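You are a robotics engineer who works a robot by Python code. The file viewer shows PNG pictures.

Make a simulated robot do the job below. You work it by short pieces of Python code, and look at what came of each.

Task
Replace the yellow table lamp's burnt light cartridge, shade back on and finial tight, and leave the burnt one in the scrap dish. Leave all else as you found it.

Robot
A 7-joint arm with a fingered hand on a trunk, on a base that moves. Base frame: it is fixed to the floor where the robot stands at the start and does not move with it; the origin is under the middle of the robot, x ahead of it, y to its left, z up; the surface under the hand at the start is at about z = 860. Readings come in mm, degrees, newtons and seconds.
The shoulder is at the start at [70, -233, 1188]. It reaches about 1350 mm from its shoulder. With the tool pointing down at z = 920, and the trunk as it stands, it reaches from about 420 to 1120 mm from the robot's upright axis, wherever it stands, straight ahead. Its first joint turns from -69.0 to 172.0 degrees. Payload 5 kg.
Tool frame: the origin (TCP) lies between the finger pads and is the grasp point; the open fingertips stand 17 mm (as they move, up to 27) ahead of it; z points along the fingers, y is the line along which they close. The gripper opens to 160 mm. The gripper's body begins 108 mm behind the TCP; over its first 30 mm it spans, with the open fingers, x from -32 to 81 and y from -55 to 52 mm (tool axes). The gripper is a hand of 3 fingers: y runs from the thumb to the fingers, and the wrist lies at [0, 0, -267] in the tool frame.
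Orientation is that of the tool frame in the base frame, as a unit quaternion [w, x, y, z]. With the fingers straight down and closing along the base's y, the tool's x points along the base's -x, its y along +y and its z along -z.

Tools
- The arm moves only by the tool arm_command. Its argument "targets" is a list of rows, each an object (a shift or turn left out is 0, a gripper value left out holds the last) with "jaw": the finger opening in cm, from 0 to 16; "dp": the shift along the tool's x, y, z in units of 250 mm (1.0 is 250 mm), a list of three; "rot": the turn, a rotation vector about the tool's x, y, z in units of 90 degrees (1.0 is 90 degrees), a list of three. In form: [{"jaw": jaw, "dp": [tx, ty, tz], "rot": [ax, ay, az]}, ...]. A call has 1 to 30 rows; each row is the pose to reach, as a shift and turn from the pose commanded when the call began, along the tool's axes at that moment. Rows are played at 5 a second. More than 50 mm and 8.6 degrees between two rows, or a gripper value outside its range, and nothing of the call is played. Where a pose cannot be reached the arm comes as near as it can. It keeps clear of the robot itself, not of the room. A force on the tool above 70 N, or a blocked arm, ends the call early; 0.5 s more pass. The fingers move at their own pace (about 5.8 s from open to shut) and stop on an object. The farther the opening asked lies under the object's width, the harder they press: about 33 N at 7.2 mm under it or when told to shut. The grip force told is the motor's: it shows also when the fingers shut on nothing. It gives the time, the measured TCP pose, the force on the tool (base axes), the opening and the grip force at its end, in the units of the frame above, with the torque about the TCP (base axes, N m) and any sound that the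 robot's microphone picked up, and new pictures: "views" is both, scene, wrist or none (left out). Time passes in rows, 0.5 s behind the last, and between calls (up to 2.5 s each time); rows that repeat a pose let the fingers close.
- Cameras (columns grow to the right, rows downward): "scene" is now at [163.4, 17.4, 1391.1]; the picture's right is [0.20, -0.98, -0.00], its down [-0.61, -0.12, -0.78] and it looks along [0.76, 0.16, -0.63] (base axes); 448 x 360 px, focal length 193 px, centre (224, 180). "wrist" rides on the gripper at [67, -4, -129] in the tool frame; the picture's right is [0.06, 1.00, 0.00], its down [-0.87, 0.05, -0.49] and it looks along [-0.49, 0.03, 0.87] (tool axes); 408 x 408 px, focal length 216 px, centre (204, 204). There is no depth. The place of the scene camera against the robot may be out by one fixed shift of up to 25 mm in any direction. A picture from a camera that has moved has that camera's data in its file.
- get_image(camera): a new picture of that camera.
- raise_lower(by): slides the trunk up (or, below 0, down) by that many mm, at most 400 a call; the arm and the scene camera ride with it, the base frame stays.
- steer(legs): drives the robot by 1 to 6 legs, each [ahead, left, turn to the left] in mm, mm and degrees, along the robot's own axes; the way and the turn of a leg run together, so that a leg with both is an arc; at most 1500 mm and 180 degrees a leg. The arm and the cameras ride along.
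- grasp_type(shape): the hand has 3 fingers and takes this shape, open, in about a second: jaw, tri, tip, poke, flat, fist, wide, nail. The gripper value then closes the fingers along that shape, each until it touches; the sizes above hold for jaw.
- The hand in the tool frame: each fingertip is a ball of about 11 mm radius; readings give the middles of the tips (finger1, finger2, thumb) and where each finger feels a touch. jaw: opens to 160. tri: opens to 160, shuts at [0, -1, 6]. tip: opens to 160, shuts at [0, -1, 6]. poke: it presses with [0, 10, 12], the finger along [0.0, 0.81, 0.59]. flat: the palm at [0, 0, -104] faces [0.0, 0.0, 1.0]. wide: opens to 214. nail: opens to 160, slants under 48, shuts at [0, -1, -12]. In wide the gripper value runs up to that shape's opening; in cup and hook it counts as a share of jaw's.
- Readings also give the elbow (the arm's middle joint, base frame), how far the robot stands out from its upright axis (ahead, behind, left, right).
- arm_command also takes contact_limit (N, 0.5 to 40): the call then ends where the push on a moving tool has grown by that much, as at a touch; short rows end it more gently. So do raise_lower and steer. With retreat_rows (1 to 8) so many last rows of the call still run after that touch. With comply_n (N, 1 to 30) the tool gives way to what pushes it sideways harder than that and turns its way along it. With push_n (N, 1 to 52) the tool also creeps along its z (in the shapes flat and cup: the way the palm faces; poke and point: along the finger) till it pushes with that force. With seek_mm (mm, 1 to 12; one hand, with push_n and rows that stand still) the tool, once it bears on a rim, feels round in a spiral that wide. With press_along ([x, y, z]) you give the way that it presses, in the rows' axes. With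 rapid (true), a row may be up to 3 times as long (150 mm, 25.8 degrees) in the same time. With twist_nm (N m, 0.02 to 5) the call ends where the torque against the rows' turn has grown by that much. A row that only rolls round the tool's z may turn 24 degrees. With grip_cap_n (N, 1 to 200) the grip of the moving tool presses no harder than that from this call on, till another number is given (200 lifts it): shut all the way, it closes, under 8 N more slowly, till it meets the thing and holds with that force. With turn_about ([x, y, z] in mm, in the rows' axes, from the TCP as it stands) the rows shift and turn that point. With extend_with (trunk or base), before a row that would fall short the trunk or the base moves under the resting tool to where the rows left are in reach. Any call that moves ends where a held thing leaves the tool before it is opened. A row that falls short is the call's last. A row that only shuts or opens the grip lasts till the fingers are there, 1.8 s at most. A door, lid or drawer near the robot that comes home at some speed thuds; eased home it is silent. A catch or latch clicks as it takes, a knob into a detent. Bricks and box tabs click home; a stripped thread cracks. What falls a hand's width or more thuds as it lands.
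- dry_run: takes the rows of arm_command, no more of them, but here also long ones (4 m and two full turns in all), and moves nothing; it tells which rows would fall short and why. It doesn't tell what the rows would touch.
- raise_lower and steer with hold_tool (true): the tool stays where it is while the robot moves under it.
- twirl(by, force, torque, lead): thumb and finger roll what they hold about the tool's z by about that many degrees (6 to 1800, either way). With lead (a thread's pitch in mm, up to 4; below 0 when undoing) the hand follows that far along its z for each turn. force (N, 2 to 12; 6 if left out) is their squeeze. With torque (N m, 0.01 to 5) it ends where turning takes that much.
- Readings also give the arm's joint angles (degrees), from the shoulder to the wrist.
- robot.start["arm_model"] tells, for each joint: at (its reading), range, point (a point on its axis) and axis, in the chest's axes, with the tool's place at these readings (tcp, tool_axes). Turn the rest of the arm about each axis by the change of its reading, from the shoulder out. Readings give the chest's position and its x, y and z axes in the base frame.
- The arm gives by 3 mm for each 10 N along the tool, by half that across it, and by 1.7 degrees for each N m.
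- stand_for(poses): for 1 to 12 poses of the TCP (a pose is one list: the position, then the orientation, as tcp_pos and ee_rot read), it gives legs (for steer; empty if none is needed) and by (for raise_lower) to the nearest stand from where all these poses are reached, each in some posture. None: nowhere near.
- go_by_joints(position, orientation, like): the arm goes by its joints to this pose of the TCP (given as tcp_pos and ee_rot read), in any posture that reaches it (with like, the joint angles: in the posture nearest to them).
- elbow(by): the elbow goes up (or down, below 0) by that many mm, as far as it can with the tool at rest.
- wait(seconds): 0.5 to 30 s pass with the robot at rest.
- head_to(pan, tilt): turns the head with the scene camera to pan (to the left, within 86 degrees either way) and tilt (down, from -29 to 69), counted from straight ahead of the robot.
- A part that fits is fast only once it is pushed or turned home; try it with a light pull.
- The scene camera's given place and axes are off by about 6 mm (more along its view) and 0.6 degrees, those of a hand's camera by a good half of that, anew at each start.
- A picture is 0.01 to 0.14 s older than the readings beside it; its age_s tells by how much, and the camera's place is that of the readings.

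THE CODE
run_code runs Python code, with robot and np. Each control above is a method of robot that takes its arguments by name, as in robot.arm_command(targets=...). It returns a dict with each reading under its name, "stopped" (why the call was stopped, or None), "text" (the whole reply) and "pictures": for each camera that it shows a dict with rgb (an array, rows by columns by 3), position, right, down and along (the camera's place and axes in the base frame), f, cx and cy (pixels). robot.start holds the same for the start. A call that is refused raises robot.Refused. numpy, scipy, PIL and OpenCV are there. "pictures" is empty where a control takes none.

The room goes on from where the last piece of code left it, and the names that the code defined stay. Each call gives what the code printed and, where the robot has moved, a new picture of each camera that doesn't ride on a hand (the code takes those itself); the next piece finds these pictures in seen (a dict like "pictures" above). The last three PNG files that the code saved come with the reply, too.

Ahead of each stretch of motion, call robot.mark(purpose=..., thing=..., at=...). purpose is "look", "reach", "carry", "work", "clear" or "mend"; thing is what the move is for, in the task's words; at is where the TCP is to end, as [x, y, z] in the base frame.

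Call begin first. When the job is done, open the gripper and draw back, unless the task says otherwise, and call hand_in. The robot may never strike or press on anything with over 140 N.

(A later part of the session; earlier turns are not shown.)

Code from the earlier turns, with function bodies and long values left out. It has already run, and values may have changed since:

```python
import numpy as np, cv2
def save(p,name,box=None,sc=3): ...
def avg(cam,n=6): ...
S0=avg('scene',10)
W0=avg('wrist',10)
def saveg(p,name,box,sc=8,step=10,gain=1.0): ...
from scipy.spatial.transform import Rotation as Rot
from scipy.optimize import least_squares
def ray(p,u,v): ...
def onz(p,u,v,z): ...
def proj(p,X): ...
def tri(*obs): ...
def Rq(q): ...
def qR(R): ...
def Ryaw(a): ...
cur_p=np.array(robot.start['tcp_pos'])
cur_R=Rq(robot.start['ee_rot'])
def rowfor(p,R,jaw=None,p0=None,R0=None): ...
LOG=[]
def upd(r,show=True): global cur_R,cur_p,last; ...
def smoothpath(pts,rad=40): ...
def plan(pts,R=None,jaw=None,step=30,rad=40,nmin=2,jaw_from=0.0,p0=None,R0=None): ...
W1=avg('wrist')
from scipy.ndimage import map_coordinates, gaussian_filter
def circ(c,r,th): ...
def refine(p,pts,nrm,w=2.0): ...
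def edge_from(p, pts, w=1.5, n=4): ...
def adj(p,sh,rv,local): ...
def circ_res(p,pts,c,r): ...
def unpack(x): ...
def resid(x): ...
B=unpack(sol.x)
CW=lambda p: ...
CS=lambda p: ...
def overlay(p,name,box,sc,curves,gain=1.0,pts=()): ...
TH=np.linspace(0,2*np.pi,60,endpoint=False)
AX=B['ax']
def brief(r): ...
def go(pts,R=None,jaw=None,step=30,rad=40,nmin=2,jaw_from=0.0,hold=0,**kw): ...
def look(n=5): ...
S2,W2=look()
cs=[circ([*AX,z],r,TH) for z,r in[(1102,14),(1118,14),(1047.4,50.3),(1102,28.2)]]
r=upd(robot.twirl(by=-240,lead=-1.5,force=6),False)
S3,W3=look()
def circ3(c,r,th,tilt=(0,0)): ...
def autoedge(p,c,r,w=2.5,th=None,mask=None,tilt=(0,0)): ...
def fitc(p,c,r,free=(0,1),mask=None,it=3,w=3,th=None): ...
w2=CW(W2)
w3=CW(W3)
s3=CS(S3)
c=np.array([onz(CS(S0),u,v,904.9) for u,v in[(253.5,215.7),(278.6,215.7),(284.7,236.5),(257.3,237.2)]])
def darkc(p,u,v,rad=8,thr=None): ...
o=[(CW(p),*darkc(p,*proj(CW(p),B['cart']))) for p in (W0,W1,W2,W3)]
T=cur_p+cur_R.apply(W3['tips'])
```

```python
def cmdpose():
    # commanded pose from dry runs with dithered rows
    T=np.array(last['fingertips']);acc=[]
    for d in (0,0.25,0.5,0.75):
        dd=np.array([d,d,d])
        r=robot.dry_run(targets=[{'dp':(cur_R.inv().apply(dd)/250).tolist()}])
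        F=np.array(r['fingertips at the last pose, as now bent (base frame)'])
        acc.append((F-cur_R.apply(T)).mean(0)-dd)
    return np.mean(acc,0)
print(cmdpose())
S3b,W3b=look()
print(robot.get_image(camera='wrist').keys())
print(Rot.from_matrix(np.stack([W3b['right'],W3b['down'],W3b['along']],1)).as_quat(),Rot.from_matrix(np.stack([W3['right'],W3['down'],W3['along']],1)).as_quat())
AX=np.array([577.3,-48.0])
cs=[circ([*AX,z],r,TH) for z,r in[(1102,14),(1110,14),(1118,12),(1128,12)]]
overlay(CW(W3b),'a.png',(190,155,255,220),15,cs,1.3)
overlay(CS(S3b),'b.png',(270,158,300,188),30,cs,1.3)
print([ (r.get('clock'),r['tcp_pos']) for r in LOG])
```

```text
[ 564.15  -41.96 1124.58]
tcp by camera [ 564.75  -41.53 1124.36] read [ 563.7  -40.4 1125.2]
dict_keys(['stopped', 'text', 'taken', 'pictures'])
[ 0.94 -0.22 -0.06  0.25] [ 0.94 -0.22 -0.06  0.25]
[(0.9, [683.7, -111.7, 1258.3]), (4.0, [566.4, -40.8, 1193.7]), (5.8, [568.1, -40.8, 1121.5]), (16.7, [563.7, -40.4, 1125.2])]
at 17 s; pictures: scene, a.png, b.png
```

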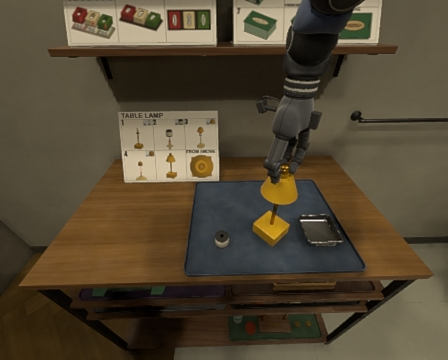

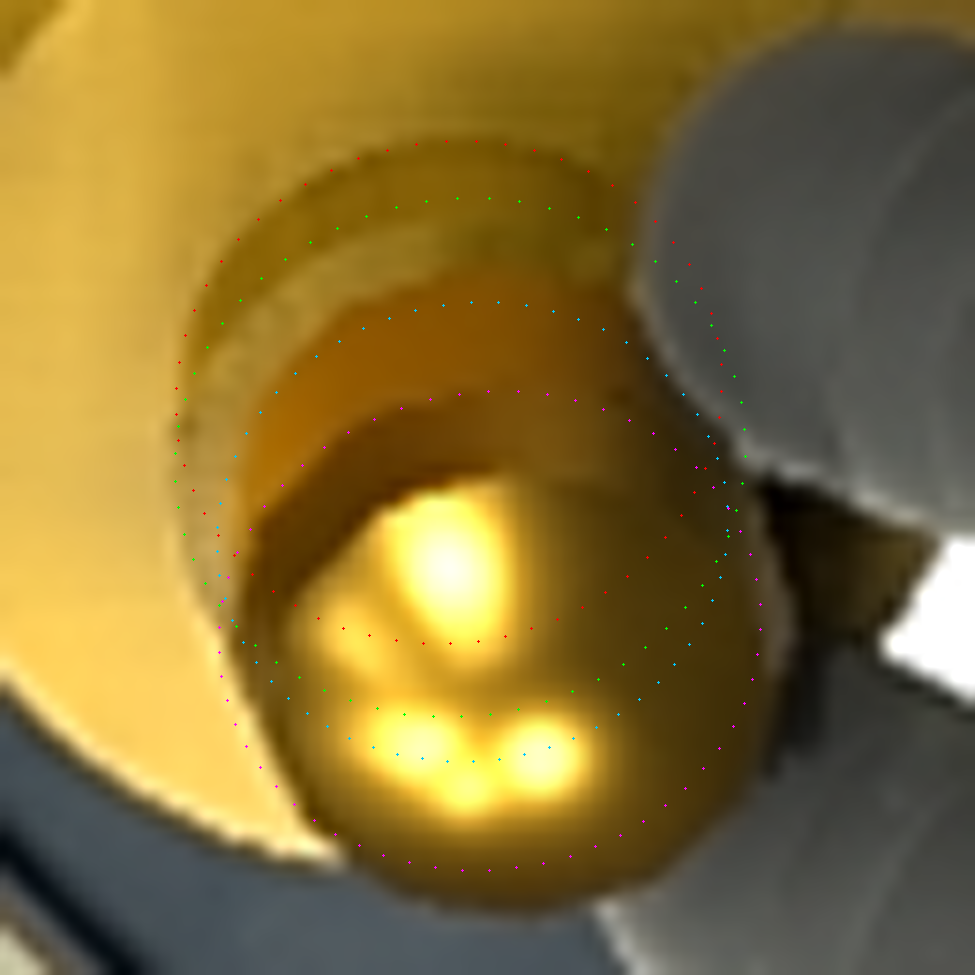

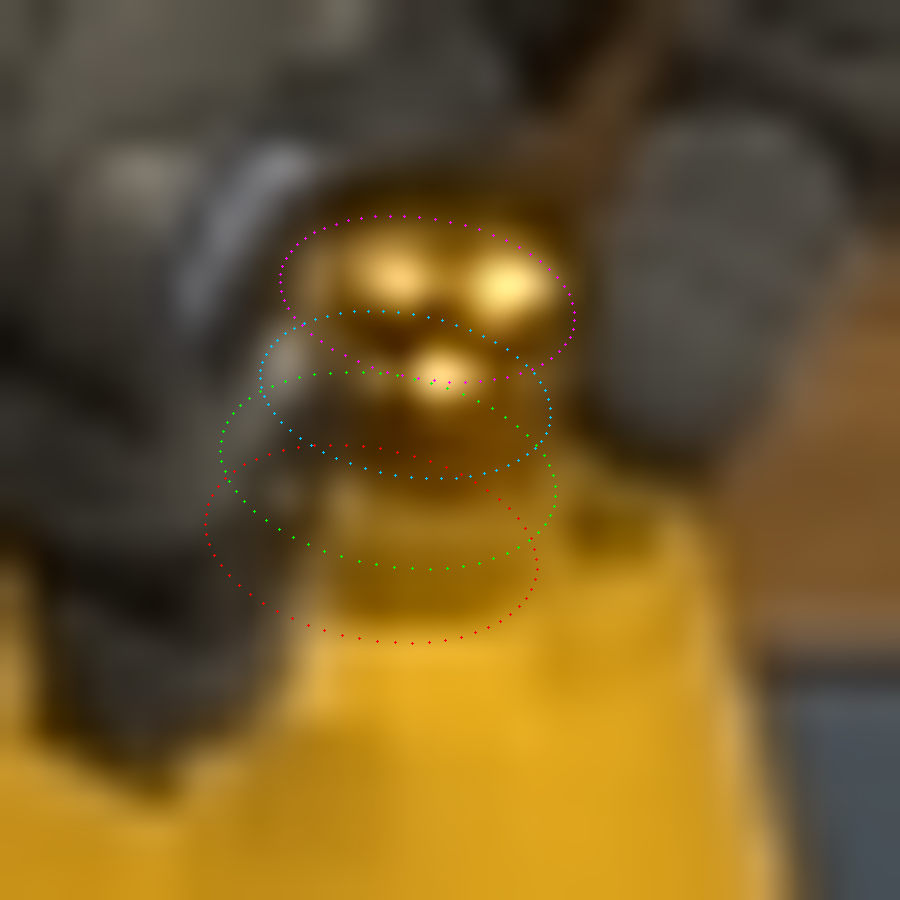

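```python
def camM(p):
    M=np.stack([p['right'],p['down'],p['along']],1);U,_,Vt=np.linalg.svd(M);return Rot.from_matrix(U@Vt)
MN=Rot.concatenate([p['R'].inv()*camM(p) for p in (W0,W2,W3)]).mean()
def yawof(R): x=R.apply([-1,0,0]);return np.degrees(np.arctan2(x[1],x[0]))
def look(n=5,sync=True):
    global cur_p,cur_R
    s=avg('scene',n);w=avg('wrist',n)
    R=camM(w)*MN.inv();p=w['position']-R.apply([67,-4,-129])
    print('tcp by camera',p,'read',last['tcp_pos'],'yaw %.1f'%yawof(R),'lean',np.degrees(R.apply([0,0,1])[:2]))
    w['tcp']=p;w['R']=R;w['tips']=np.array(last['fingertips'])
    if sync: cur_p,cur_R=p,R
    return s,w
def tipsw(w): return w['tcp']+w['R'].apply(w['tips'])
def turnrows(ax,y0,y1,z0,z1,off=(0,2.8),step=20,blend=0,jaw=None,n=None):
    n=n or int(np.ceil(abs(y1-y0)/step))+2
    v=np.ones(n);v[[0,-1]]=0.3;v[[1,-2]]=0.7;e=np.cumsum(v)/v.sum()
    P=lambda yaw,z:np.r_[ax,z]-Ryaw(yaw).apply([off[0],off[1],0])
    err=cur_p-P(y0,z0);rows=[]
    for k,t in enumerate(e):
        yaw=y0+(y1-y0)*t;p=P(yaw,z0+(z1-z0)*t)
        if blend: p=p+err*max(0,1-(k+1)/blend)
        rows.append(rowfor(p,Ryaw(yaw),jaw))
    return rows
S3b,W3b=look()
FA=np.array([577.7,-48.5])
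robot.mark(purpose='mend',thing='finial',at=[577,-51,1126.5])
rows=turnrows(FA,yawof(cur_R)%360,-20,1126.5,1126.5,step=22,blend=3)
r=upd(robot.arm_command(targets=rows+[rows[-1]]),False);brief(r)
S4,W4=look()
cs=[circ([*AX,z],r,TH) for z,r in[(1102,28.2),(1112,14)]]+[circ([*FA,z],r,TH) for z,r in[(1113,12),(1128,12)]]
overlay(CW(W4),'a.png',(140,130,270,240),8,cs,1.2,tipsw(W4))
overlay(CS(S4),'b.png',(235,135,325,255),9,cs,1.4,tipsw(W4))
```

```text
tcp by camera [ 564.58  -41.33 1124.31] read [563.7, -40.4, 1125.2] yaw -119.6 lean [0.09 0.04]
Traceback (most recent call last):
  File "code15", line 29, in <module>
    r=upd(robot.arm_command(targets=rows+[rows[-1]]),False);brief(r)
          ~~~~~~~~~~~~~~~~~^^^^^^^^^^^^^^^^^^^^^^^^^
Refused: row 2 steps farther than a row can; nothing moved
at 17 s; pictures: scene
```

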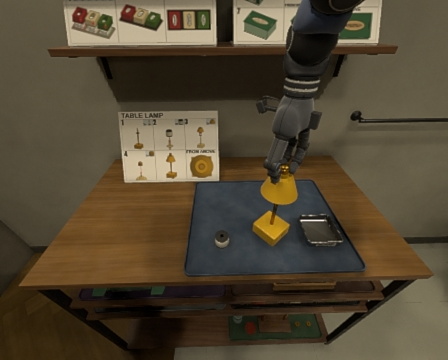

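```python
def windback(ax,dyaw,z1,off=(0,2.8),jaw=None,nb=3):
    # first rows: shift onto the axis with a small roll; then pure roll; last row: grip offset
    y0=yawof(cur_R);sg=np.sign(dyaw)
    lead=[3,6,8][-nb:];tail=[8,4];rest=abs(dyaw)-sum(lead)-sum(tail);n=int(np.ceil(rest/23.5))
    ang=sg*np.cumsum(lead+[rest/n]*n+tail);rows=[]
    pe=np.r_[ax,z1]-Ryaw(y0+dyaw).apply([off[0],off[1],0]);pc=np.r_[ax,z1]
    for k,a in enumerate(ang):
        if k<nb: p=cur_p+(pc-cur_p)*(k+1)/nb
        elif k>=len(ang)-2: p=pc+(pe-pc)*(k-len(ang)+3)/2
        else: p=pc
        row={'dp':(cur_R.inv().apply(p-cur_p)/250).tolist(),'rot':[0,0,float(-a/90)]}
        if jaw is not None: row['jaw']=jaw
        rows.append(row)
    return rows
robot.mark(purpose='mend',thing='finial',at=[577,-51,1126.5])
rows=windback(FA,-260,1126.5)
r=upd(robot.arm_command(targets=rows),False);brief(r)
S4,W4=look()
cs=[circ([*AX,z],r,TH) for z,r in[(1102,28.2),(1112,14)]]+[circ([*FA,z],r,TH) for z,r in[(1113,12),(1128,12)]]
overlay(CW(W4),'a.png',(140,130,270,240),8,cs,1.2,tipsw(W4))
overlay(CS(S4),'b.png',(235,135,325,255),9,cs,1.4,tipsw(W4))
```

```text
clock: 20.4
tcp_pos: [578.0, -53.3, 1126.6]
ee_rot: [0.002, 0.171, 0.985, -0.001]
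wrist_force: [-0.2, 0.2, 0.1]
wrist_torque: [0.03, 0.03, -0.02]
finger_gap: 36.8
grasp_force: 0.1
fingertips: [[14.9, 28.7, 7.5], [-15.3, 29.0, 6.3], [-0.4, -30.1, 5.9]]
joint angles: [138.6, 26.9, -110.5, 122.0, -69.5, 37.4, 113.8]
joints allow a turn about the tool's z of: [60.0, -290.0]
--
tcp by camera [ 579.15  -53.21 1127.42] read [578.0, -53.3, 1126.6] yaw -19.7 lean [ 0.1  -0.02]
at 20 s; pictures: scene, a.png, b.png
```

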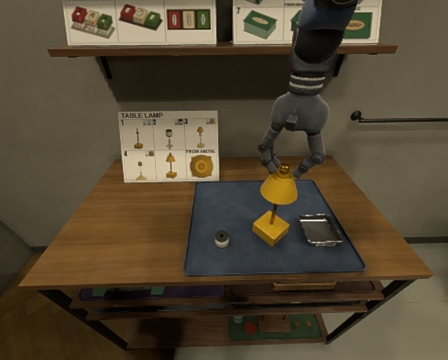

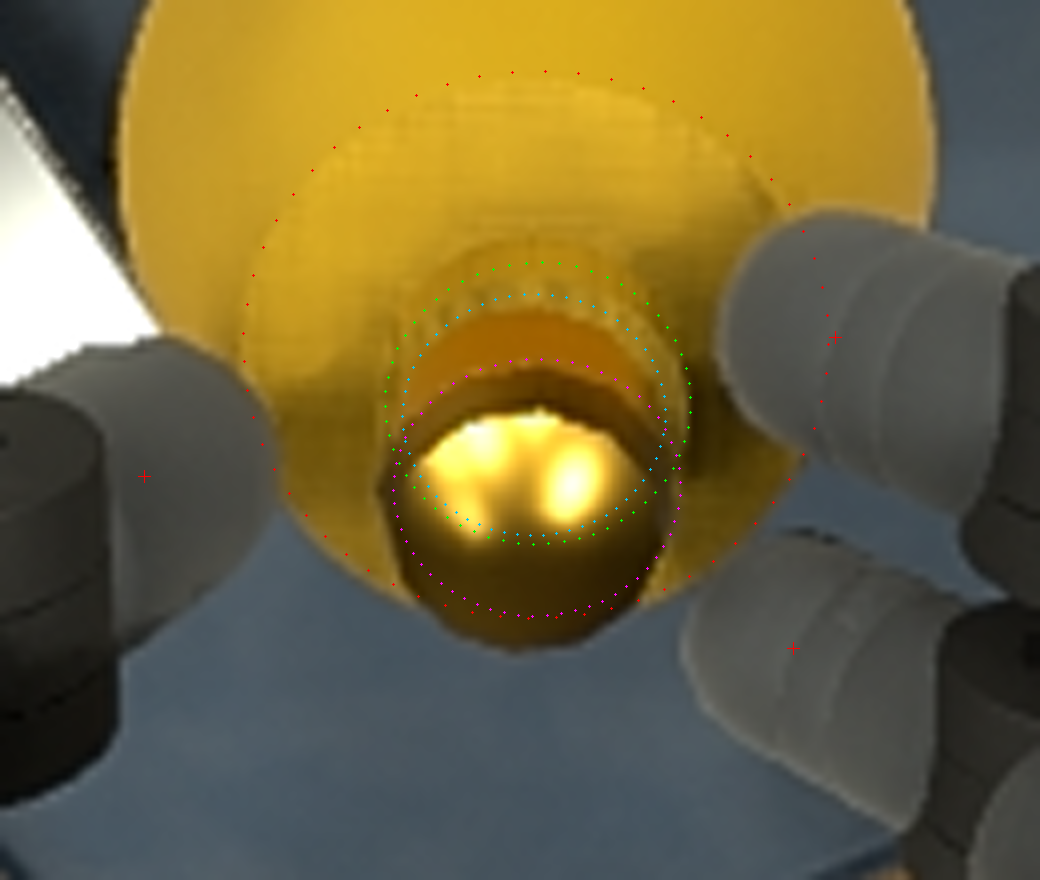

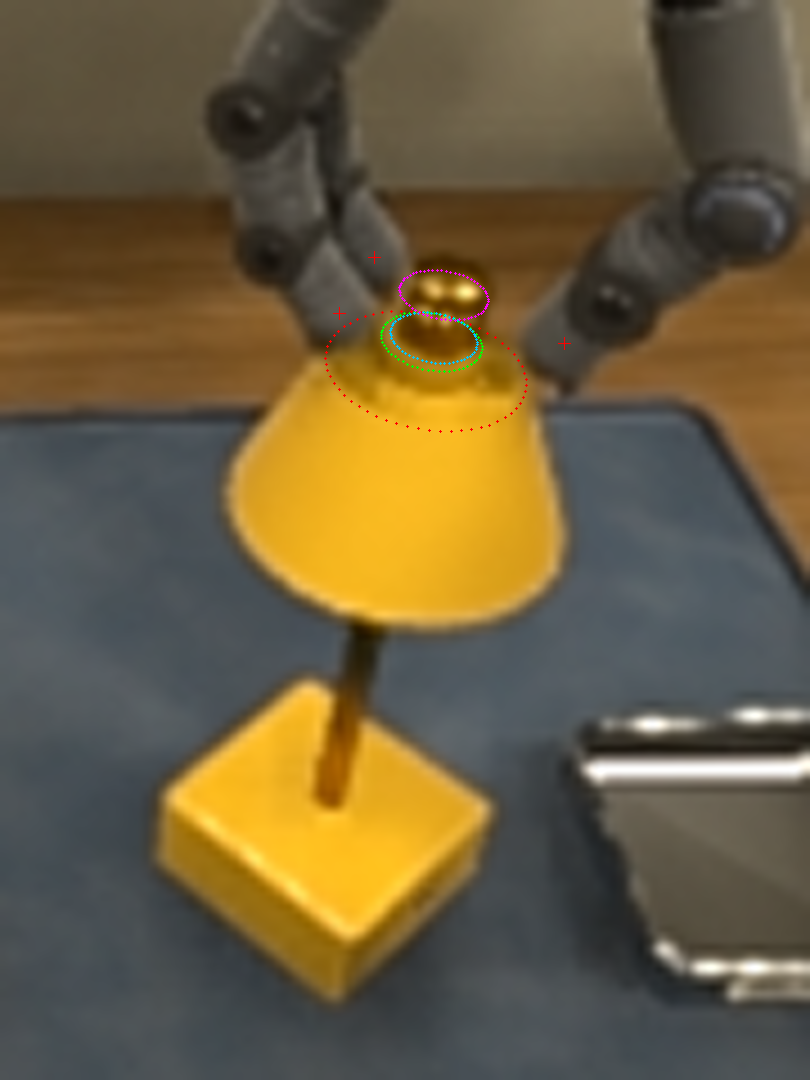

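```python
print(cmdpose())
S4,W4=look()
w4=CW(W4)
print('bot',fitc(w4,[*AX,1047.4],50.3,(0,1,2),lambda q:(q[:,1]<154)|((q[:,0]<200)&(q[:,1]<168)))[:3])
print('S bot',fitc(CS(S4),[*AX,1047.4],50.3,(0,1),lambda q:(q[:,1]>191))[:3])
o=darkc(W4,*proj(w4,B['cart']));print('cart',onz(w4,*o,899.5))
def fitball(p,c,r,ang=(-10,190),w=2.5):
    # silhouette of a sphere: returns image centre ray and angular radius
    th=np.radians(np.linspace(*ang,40));d=np.asarray(c,float)-p['position'];D=np.linalg.norm(d);d/=D;a=np.arcsin(r/D)
    for i in range(3):
        e1=np.cross(p['down'],d);e1/=np.linalg.norm(e1);e2=np.cross(d,e1)
        X=p['position']+100*(np.cos(a)*d+np.sin(a)*(np.cos(th)[:,None]*e1+np.sin(th)[:,None]*e2))
        q=proj(p,X);n=q-proj(p,p['position']+100*d);n/=np.linalg.norm(n,axis=1)[:,None]
        e=refine(p,q,n,w if i==0 else 1.6);rs=np.array([ray(p,*u)[1] for u in e])
        s=least_squares(lambda x:(np.arccos(rs@ray(p,x[0],x[1])[1])*p['f']-x[2]),np.r_[proj(p,p['position']+100*d),a*p['f']],loss='cauchy',f_scale=0.3)
        d=ray(p,*s.x[:2])[1];a=s.x[2]/p['f']
    return s.x[:2],a,len(e)
for nm,w,c in (('0',W0,[568.5,-39.6,1127]),('1',W1,[568.5,-39.6,1127]),('2',W2,[568.5,-39.6,1127]),('3',W3b,[*FA,1128]),('4',W4,[*FA,1128])):
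    p=CW(w);uv,a,n=fitball(p,c,12,(15,165));X=onz(p,*uv,1128);print(nm,uv,X,np.sin(a)*np.linalg.norm(X-p['position']),n,w['R'].inv().apply(X-w['tcp']))
```

```text
[ 576.17  -51.69 1127.35]
tcp by camera [ 579.15  -53.21 1127.42] read [578.0, -53.3, 1126.6] yaw -19.7 lean [ 0.1  -0.02]
bot (array([ 577.66,  -48.35, 1048.24,   50.3 ]), 37, 0.09125335683859198)
S bot (array([ 577.27,  -48.08, 1047.4 ,   50.3 ]), 37, 0.10505989471130671)
cart [507.14 102.42 899.5 ]
0 [285.18  25.23] [ 569.33  -39.98 1128.  ] 11.53713728058076 40 [114.37  71.96 130.74]
1 [202.72 165.4 ] [ 569.19  -39.68 1128.  ] 11.393331050843868 40 [-2.79  1.12 65.7 ]
2 [201.9 200.3] [ 568.67  -40.1  1128.  ] 11.971464468672059 40 [-0.57  0.67 -6.5 ]
3 [224.2  198.45] [ 578.01  -48.97 1128.  ] 11.763653278780138 38 [-0.01 15.46 -3.68]
4 [205.84 194.  ] [ 579.17  -49.85 1128.  ] 11.776920764097312 40 [ 1.11  3.17 -0.58]
at 20 s; pictures: scene
```

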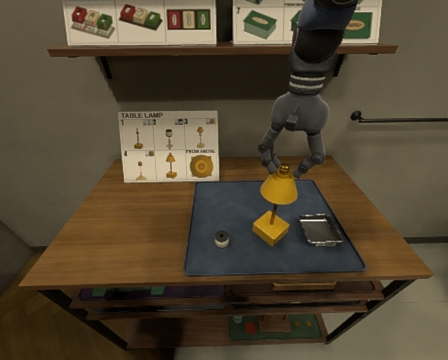

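```python
robot.mark(purpose='work',thing='finial',at=[578,-51,1127])
r=upd(robot.arm_command(targets=[{'jaw':0.8}],grip_cap_n=8),False);brief(r)
S5,W5=look()
overlay(CW(W5),'a.png',(140,130,270,240),8,cs,1.2,tipsw(W5))
def gripc(T,rt=(11,11,12)):
    T=np.array(T);s=least_squares(lambda x:np.linalg.norm(T[:,:2]-x[:2],axis=1)-rt-x[2],[0,2,12]);return s.x
print(gripc(last['fingertips']))
print('bot',fitc(CW(W5),[*AX,1047.4],50.3,(0,1,2),lambda q:(q[:,1]<152)|((q[:,0]<200)&(q[:,1]<168)))[:3])
```

```text
clock: 21.5
tcp_pos: [577.5, -53.0, 1126.7]
ee_rot: [0.002, 0.17, 0.985, -0.001]
wrist_force: [0.1, 0.7, -0.1]
mean force: [-0.01, 0.39, 0.11]
wrist_torque: [0.02, -0.01, 0.01]
finger_gap: 19.1
grasp_force: 3.3
fingertips: [[15.6, 18.4, 6.6], [-15.2, 19.0, 6.0], [-0.8, -20.0, 4.0]]
touch: [[8.9, 12.1, 6.0], [-8.0, 10.7, 5.9], [1.0, -10.2, 4.4]]
joint angles: [138.6, 26.9, -110.5, 122.1, -69.5, 37.4, 113.7]
joints allow a turn about the tool's z of: [60.0, -290.0]
--
tcp by camera [ 578.2   -52.73 1127.06] read [577.5, -53.0, 1126.7] yaw -19.6 lean [0.15 0.01]
[-0.11  2.99 11.  ]
bot (array([ 577.21,  -48.2 , 1047.33,   50.3 ]), 37, 0.08867910373991406)
at 22 s; pictures: scene, a.png
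```

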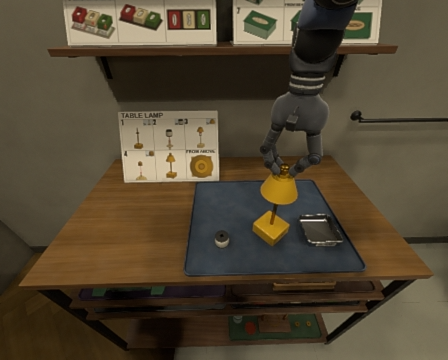

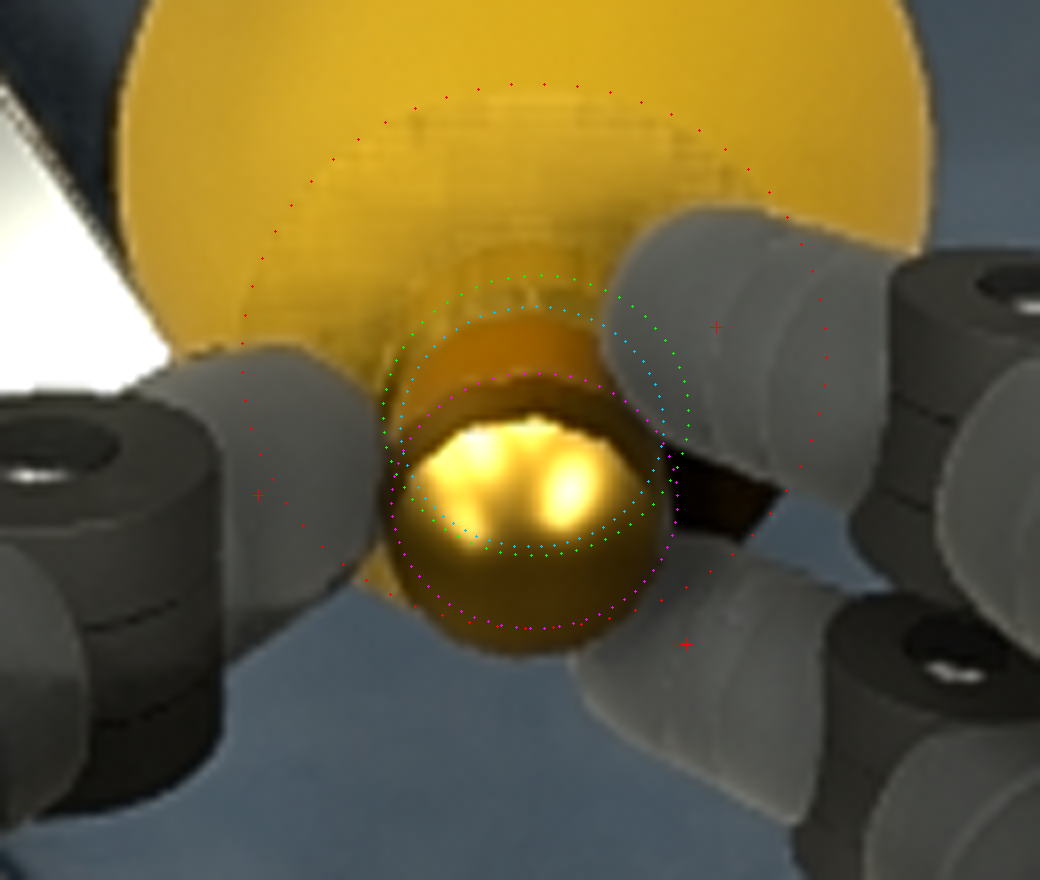

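```python
def screwrows(deg,rise,step=8.5):
    n=int(np.ceil(abs(deg)/step-1e-6))
    return [{'dp':[0,0,float(-rise*k/n/250)],'rot':[0,0,float(deg*k/n/90)]} for k in range(1,n+1)]
def basefit(s,c,yaw,h=42.0,z=904.9):
    p=CS(s);x=np.r_[c,yaw].astype(float);best=None
    im=p['rgb'];yel=gaussian_filter(im[...,0]-im[...,2],0.4)
    box=(240,205,305,255);yy,xx=np.mgrid[box[1]:box[3],box[0]:box[2]];obs=np.clip((yel[yy,xx]+10)/85,0,1)
    def render(x):
        a=np.radians(x[2]+45+90*np.arange(4));P=[[x[0]+h*1.40*np.cos(t),x[1]+h*1.40*np.sin(t),zz] for t in a for zz in (z,868)]
        q=(proj(p,np.array(P))-box[:2])*8;m=np.zeros(((box[3]-box[1])*8,(box[2]-box[0])*8),np.uint8)
        cv2.fillConvexPoly(m,cv2.convexHull(np.round(q*16).astype(np.int32)),255,shift=4)
        return cv2.resize(m,None,fx=1/8,fy=1/8,interpolation=cv2.INTER_AREA)/255
    from scipy.optimize import minimize
    f=lambda x:np.abs(render(x)-obs)[3:].sum()
    a=min(np.arange(yaw-45,yaw+45,5),key=lambda a:f([*c,a]));x=np.r_[c,a]
    s_=minimize(f,x,method='Nelder-Mead',options=dict(initial_simplex=np.vstack([x,x+np.eye(3)*3]),xatol=0.05))
    return s_.x
print(basefit(S0,[568,-39],11),basefit(S5,AX,54))
r=upd(robot.arm_command(targets=screwrows(-59.5,0.25),turn_about=[0,3,0]),False);brief(r)
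S6,W6=look();print(basefit(S6,AX,54),gripc(last['fingertips']))
overlay(CW(W6),'a.png',(110,80,300,270),5,cs,1.2,tipsw(W6))
```

```text
[568.83 -40.12  12.12] [579.16 -48.12  50.92]
clock: 23.4
tcp_pos: [578.1, -51.8, 1126.8]
ee_rot: [-0.001, -0.342, 0.94, -0.003]
wrist_force: [1.0, -1.0, 0.1]
wrist_torque: [0.01, -0.01, -0.01]
finger_gap: 15.9
grasp_force: 6.4
fingertips: [[14.9, 16.1, 6.7], [-15.0, 17.0, 5.9], [0.0, -19.1, 3.7]]
touch: [[8.6, 10.4, 6.6], [-8.0, 11.1, 5.6], [-0.9, -8.7, 4.7]]
joint angles: [141.6, 25.6, -114.6, 122.0, -65.3, 38.5, 54.6]
joints allow a turn about the tool's z of: [120.0, -230.0]
--
tcp by camera [ 578.39  -51.88 1126.9 ] read [578.1, -51.8, 1126.8] yaw 40.0 lean [-0.02 -0.23]
[578.13 -48.4   51.18] [-0.47  2.45  9.56]
at 23 s; pictures: scene, a.png
```

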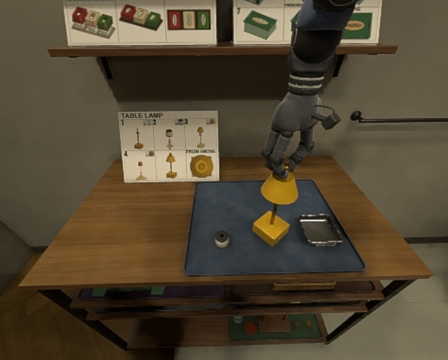

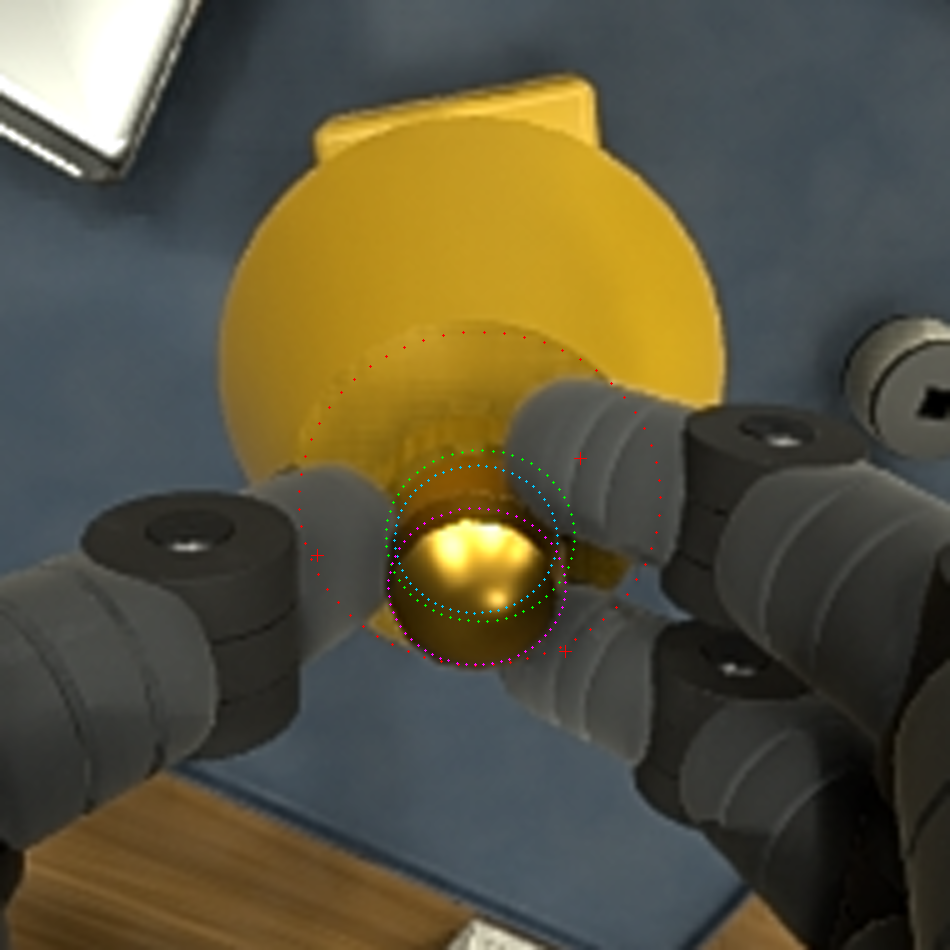

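```python
r=upd(robot.arm_command(targets=screwrows(-204,0.9),turn_about=[0,2.6,0]),False);brief(r)
S7,W7=look();print(basefit(S7,AX,54),gripc(last['fingertips']))
r=upd(robot.arm_command(targets=[{'dp':[0,0,-k/250]} for k in (1,2,3,4)],contact_limit=1.5),False);brief(r)
S8,W8=look();print(basefit(S8,AX,54),gripc(last['fingertips']))
overlay(CW(W7),'a.png',(110,80,300,270),5,cs,1.2,tipsw(W7))
overlay(CW(W8),'b.png',(110,80,300,270),5,cs,1.2,tipsw(W8))
overlay(CS(S8),'c.png',(235,135,325,255),9,cs,1.4,tipsw(W8))
```

```text
clock: 28.7
tcp_pos: [574.9, -47.3, 1127.1]
ee_rot: [-0.001, 0.85, 0.528, 0.0]
wrist_force: [-1.8, 0.7, -0.2]
wrist_torque: [0.02, 0.0, -0.03]
finger_gap: 14.6
grasp_force: 6.8
fingertips: [[14.9, 16.1, 6.7], [-15.0, 17.0, 5.9], [0.6, -19.0, 3.8]]
touch: [[9.3, 9.3, 5.6], [-9.4, 11.2, 5.6], [0.2, -9.0, 3.1]]
joint angles: [147.7, 22.9, -122.5, 122.8, -55.6, 40.4, -146.7]
joints allow a turn about the tool's z of: [320.0, -30.0]
--
tcp by camera [ 575.63  -48.78 1128.87] read [574.9, -47.3, 1127.1] yaw -116.3 lean [0.01 0.12]
[577.87 -49.19  53.19] [-0.47  2.5   9.53]
clock: 29.7
tcp_pos: [574.5, -47.1, 1126.9]
ee_rot: [-0.001, 0.85, 0.527, 0.001]
wrist_force: [-0.5, 1.5, -1.6]
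wrist_torque: [0.0, -0.02, -0.03]
finger_gap: 15.5
grasp_force: 7.5
fingertips: [[14.9, 16.1, 6.7], [-14.7, 17.0, 4.4], [0.6, -19.0, 3.8]]
touch: [[8.7, 10.1, 6.1], [-8.4, 10.7, 4.9], [-0.6, -8.6, 3.3]]
joint angles: [147.7, 23.0, -122.4, 122.9, -55.6, 40.3, -146.4]
joints allow a turn about the tool's z of: [320.0, -30.0]
stopped in row 3: the force on the tool changed by as much as was asked; the commanded pose now lies on the row's line, as far along as the tool got
--
tcp by camera [ 575.25  -48.65 1128.74] read [574.5, -47.1, 1126.9] yaw -116.5 lean [0.01 0.14]
[577.49 -48.92  52.61] [-0.33  2.44  9.46]
at 30 s; pictures: scene, a.png, b.png, c.png
```

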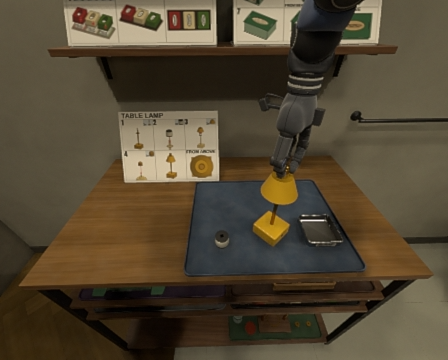

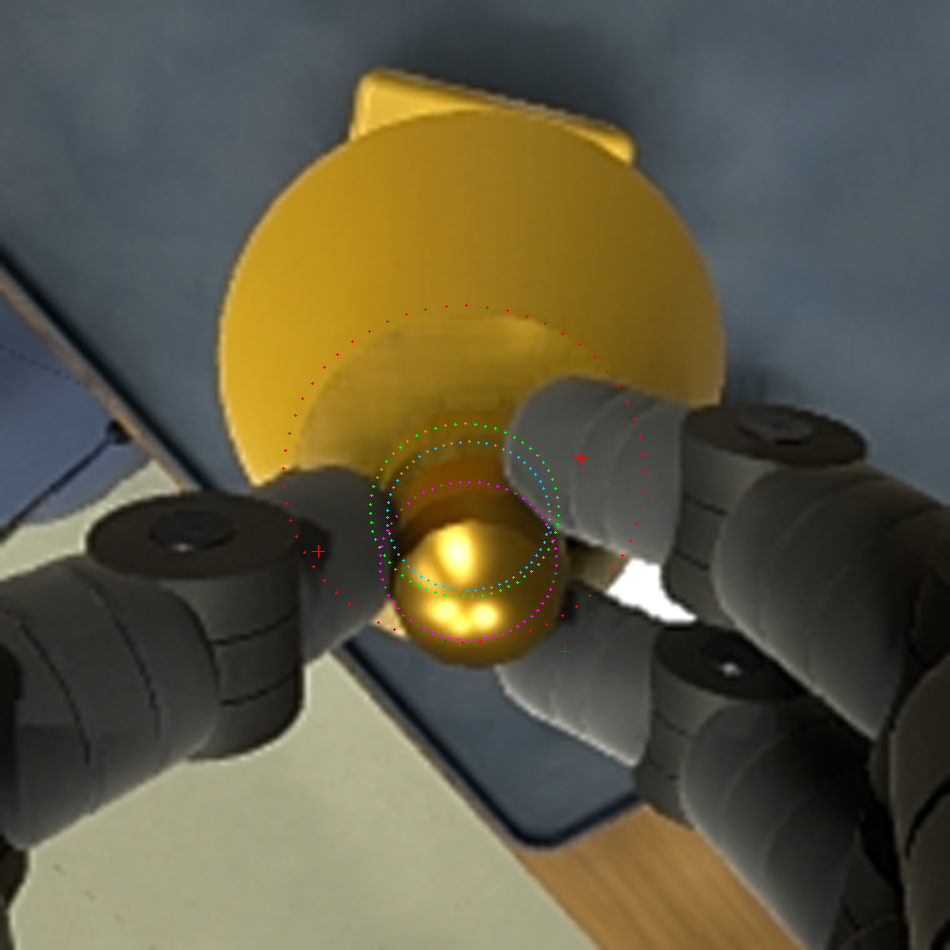

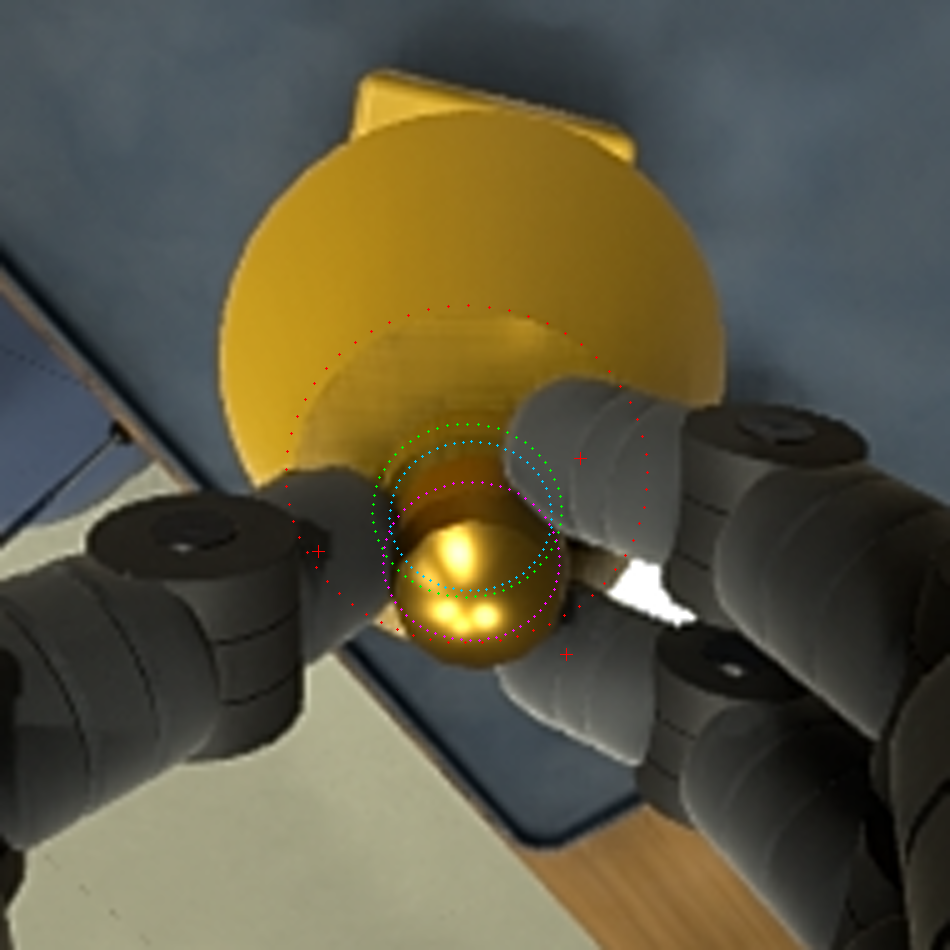

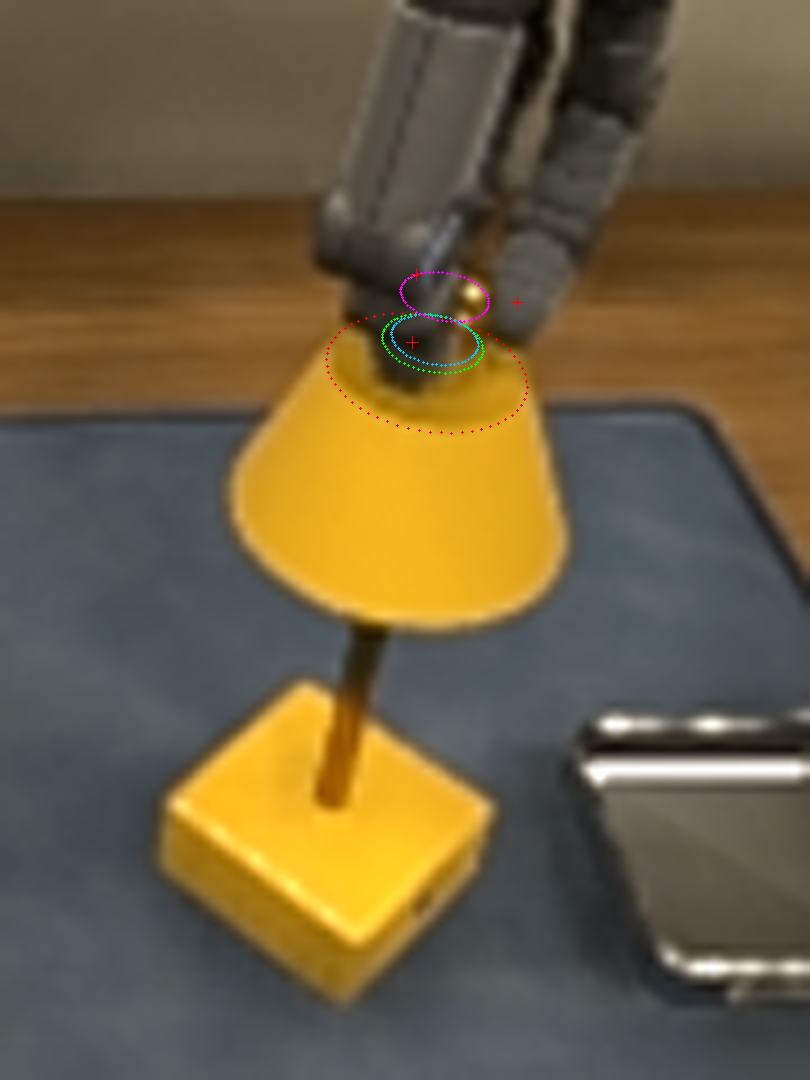

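```python
KEY='fingertips at the last pose, as now bent (base frame)'
def cmdfull(setit=True):
    global cur_p,cur_R
    T=np.array(last['fingertips']);A=[];Bb=[]
    for d in ([0,0,0],[150.3,0.2,0.4],[-150.6,0.5,0.2],[0.3,150.7,0.7],[0.7,-150.2,0.5],[0.5,0.7,150.3],[0.2,0.3,-100.8]):
        r=robot.dry_run(targets=[{'dp':(np.array(d)/250).tolist()}])
        if KEY in r: A.append(T.mean(0)+d);Bb.append(np.array(r[KEY]).mean(0))
    A=np.array(A);Bb=np.array(Bb)
    R,_=Rot.align_vectors(Bb-Bb.mean(0),A-A.mean(0));p=Bb.mean(0)-R.apply(A.mean(0))
    print('commanded',p,'yaw %.1f'%yawof(R),'lean',np.degrees(R.apply([0,0,1])[:2]),len(A),'res %.1f'%np.abs(R.apply(A)+p-Bb).max())
    if setit: cur_p,cur_R=p,R
    return p,R
cmdfull()
print('bot',fitc(CW(W8),[*AX,1047.4],50.3,(0,1,2),lambda q:(q[:,1]<152)|((q[:,0]<200)&(q[:,1]<168)))[:3])
FA=np.array([577.2,-49.4])
robot.mark(purpose='work',thing='finial',at=[576,-52,1129])
rows=[{'jaw':3.6}]+windback(FA+[-0.8,0.5],-272,1129.0,off=(0,2.6),nb=2)
r=upd(robot.arm_command(targets=rows),False);brief(r)
S9,W9=look()
def finial(w,z,c=None):
    p=CW(w);uv,a,n=fitball(p,[*FA,z] if c is None else c,12,(15,165));X=onz(p,*uv,z);print('finial',uv,X,'r %.1f'%(np.sin(a)*np.linalg.norm(X-p['position'])),n,'in tool',w['R'].inv().apply(X-w['tcp']));return X
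finial(W9,1130.5);print(basefit(S9,AX,54))
print('bot',fitc(CW(W9),[*AX,1047.4],50.3,(0,1,2),lambda q:(q[:,1]<152)|((q[:,0]<200)&(q[:,1]<168)))[:3])
overlay(CW(W9),'a.png',(140,130,270,240),8,cs,1.2,tipsw(W9))
```

```text
commanded [ 575.38  -48.59 1128.13] yaw -116.1 lean [ 0.24 -0.05] 7 res 0.3
bot (array([ 578.1 ,  -49.08, 1047.79,   50.3 ]), 32, 0.08474145221873225)
clock: 34.4
tcp_pos: [574.6, -51.0, 1129.9]
ee_rot: [0.002, 0.242, 0.97, 0.0]
wrist_force: [-0.2, -0.6, -0.6]
wrist_torque: [0.02, 0.03, -0.03]
finger_gap: 37.9
grasp_force: 0.0
fingertips: [[14.9, 29.1, 5.9], [-14.9, 27.5, 6.1], [-0.1, -30.3, 3.7]]
joint angles: [138.4, 26.9, -109.9, 122.2, -69.8, 37.4, 122.5]
joints allow a turn about the tool's z of: [50.0, -300.0]
--
tcp by camera [ 574.38  -50.84 1129.79] read [574.6, -51.0, 1129.9] yaw -27.9 lean [ 0.23 -0.08]
finial [203.34 196.97] [ 576.17  -49.97 1130.5 ] r 11.6 40 in tool [-1.17  1.6  -0.71]
[577.97 -48.69  53.53]
bot (array([ 576.46,  -48.72, 1047.76,   50.3 ]), 34, 0.08929362477466285)
at 34 s; pictures: scene, a.png
```

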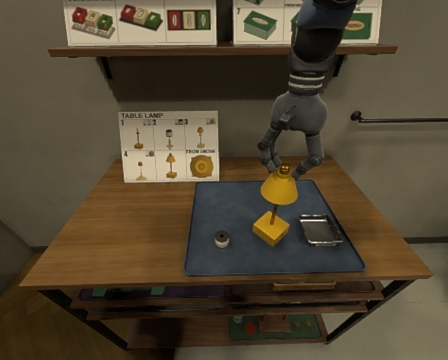

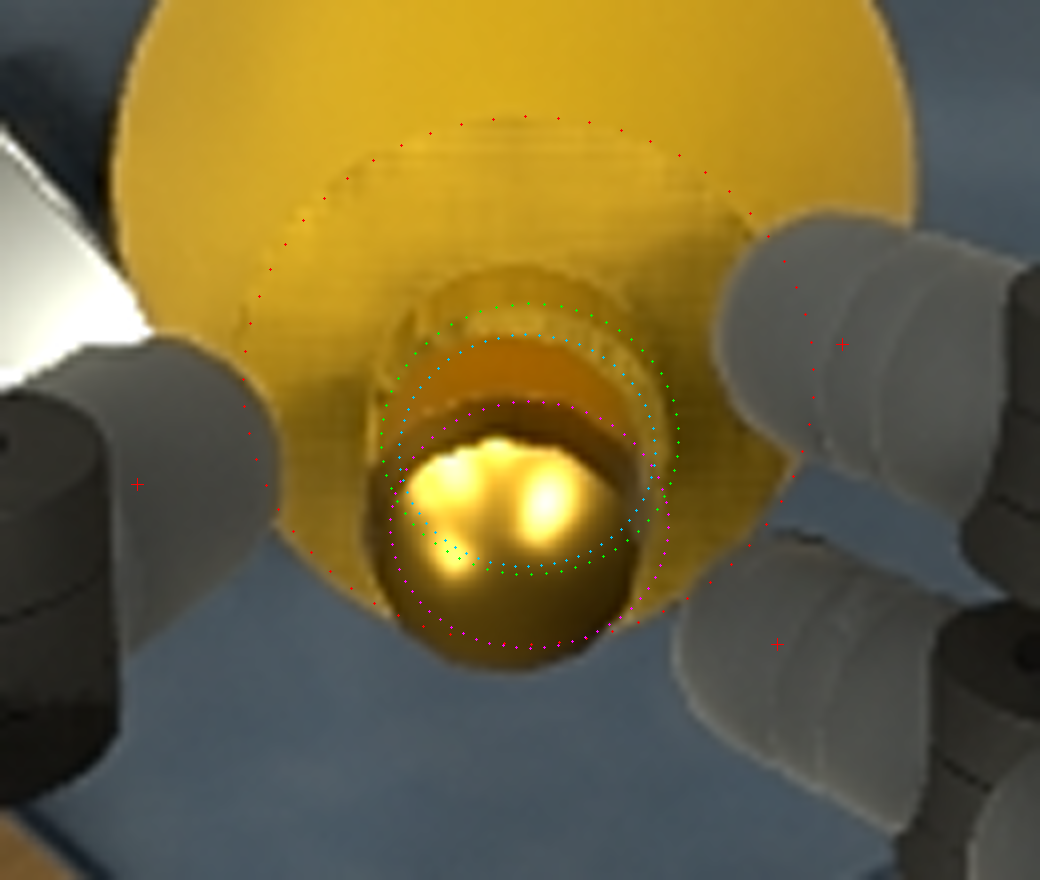

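```python
def fin3d(s,w,c):
    ps,pw=CS(s),CW(w);u1,a1,_=fitball(ps,c,12,(200,340),1.6);u2,a2,_=fitball(pw,c,12,(15,165));return tri((ps,*u1),(pw,*u2))
def topv(s,c):
    p=CS(s);q=proj(p,[c[0],c[1],c[2]+14]);e=refine(p,np.array([q+[d,0] for d in (-1,0,1)]),np.array([[0,-1.]]*3),2.5);o,d=ray(p,*e.mean(0))
    t=np.linalg.norm(np.array(c[:2])-o[:2])/np.linalg.norm(d[:2]);return round(float((o+t*d)[2]),1)
for s,w,c in((S2,W2,[568.5,-39.8,1127]),(S4,W4,[578.5,-49.5,1128]),(S9,W9,[576.2,-50,1129])):
    try: print(fin3d(s,w,c),topv(s,c))
    except Exception as e: print(e)
cmdfull()
FA=np.array([576.2,-49.6])
d0=cur_R.inv().apply(np.r_[FA,cur_p[2]]-cur_R.apply([0,2.6,0])-cur_p);d0[2]=0;print(d0)
def stroke(deg,rise,d0=np.zeros(3),close=True,step=10,**kw):
    for st in (step,8.5):
        rows=screwrows(np.sign(deg)*min(abs(deg),st*28),rise,st)
        for q in rows: q['dp']=(np.array(q['dp'])+d0/250).tolist()
        if close: rows=[{'jaw':0.8},{'dp':(d0/250).tolist()}]+rows
        try:
            r=upd(robot.arm_command(targets=rows,turn_about=[0,2.6,0],**kw),False);brief(r);return r
        except robot.Refused as e: print('refused',e)
stroke(-280,1.2,d0)
S10,W10=look()
r=upd(robot.arm_command(targets=[{'dp':[0,0,-k/250]} for k in (1,2,3,4,5,6)],contact_limit=2.0),False);brief(r)
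S11,W11=look();print(basefit(S11,AX,54),gripc(last['fingertips']))
finial(W11,W11['tcp'][2])
overlay(CW(W11),'b.png',(110,80,300,270),5,cs,1.2,tipsw(W11))
overlay(CS(S11),'c.png',(235,135,325,255),9,cs,1.4,tipsw(W11))
```

```text
code22:5: RuntimeWarning: Mean of empty slice.
  p=CS(s);q=proj(p,[c[0],c[1],c[2]+14]);e=refine(p,np.array([q+[d,0] for d in (-1,0,1)]),np.array([[0,-1.]]*3),2.5);o,d=ray(p,*e.mean(0))
numpy/_core/_methods.py:144: RuntimeWarning: invalid value encountered in scalar divide
  ret = ret.dtype.type(ret / rcount)
Value after * must be an iterable, not numpy.float64
Value after * must be an iterable, not numpy.float64
Value after * must be an iterable, not numpy.float64
commanded [ 575.27  -50.59 1129.12] yaw -28.1 lean [ 0.32 -0.07] 7 res 0.5
[-0.35 -1.28  0.  ]
clock: 41.2
tcp_pos: [573.8, -49.2, 1129.3]
ee_rot: [-0.001, 0.809, 0.588, 0.003]
wrist_force: [1.0, 0.7, 0.2]
wrist_torque: [0.02, -0.02, 0.0]
finger_gap: 13.9
grasp_force: 8.0
fingertips: [[14.5, 15.1, 6.7], [-14.7, 17.8, 6.4], [-0.1, -18.1, 4.8]]
touch: [[8.8, 9.3, 5.6], [-9.0, 11.5, 5.8], [0.5, -9.2, 2.7]]
joint angles: [148.3, 22.9, -122.8, 123.0, -55.2, 40.5, -154.7]
joints allow a turn about the tool's z of: [330.0, -20.0]
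--
tcp by camera [ 573.7   -47.7  1130.51] read [573.8, -49.2, 1129.3] yaw -108.0 lean [0.23 0.2 ]
clock: 42.1
tcp_pos: [573.8, -49.3, 1129.3]
ee_rot: [0.0, 0.81, 0.586, 0.002]
wrist_force: [0.1, 1.5, 0.3]
wrist_torque: [0.01, 0.0, 0.01]
finger_gap: 13.8
grasp_force: 8.3
fingertips: [[14.5, 15.1, 6.7], [-14.7, 17.8, 6.4], [-0.1, -18.1, 4.8]]
touch: [[9.2, 8.5, 5.6], [-8.8, 10.6, 6.7], [0.6, -8.6, 3.1]]
joint angles: [148.3, 22.9, -122.7, 122.9, -55.2, 40.5, -154.5]
joints allow a turn about the tool's z of: [330.0, -20.0]
stopped in row 2: the force on the tool changed by as much as was asked; the commanded pose now lies on the row's line, as far along as the tool got
--
tcp by camera [ 574.47  -48.31 1131.14] read [573.8, -49.3, 1129.3] yaw -108.2 lean [0.24 0.25]
[577.22 -48.69  54.19] [-1.35  2.88  9.02]
finial [205.23 196.53] [ 576.86  -50.31 1131.14] r 11.7 40 in tool [-1.14  2.9   0.  ]
at 42 s; pictures: scene, b.png, c.png
```

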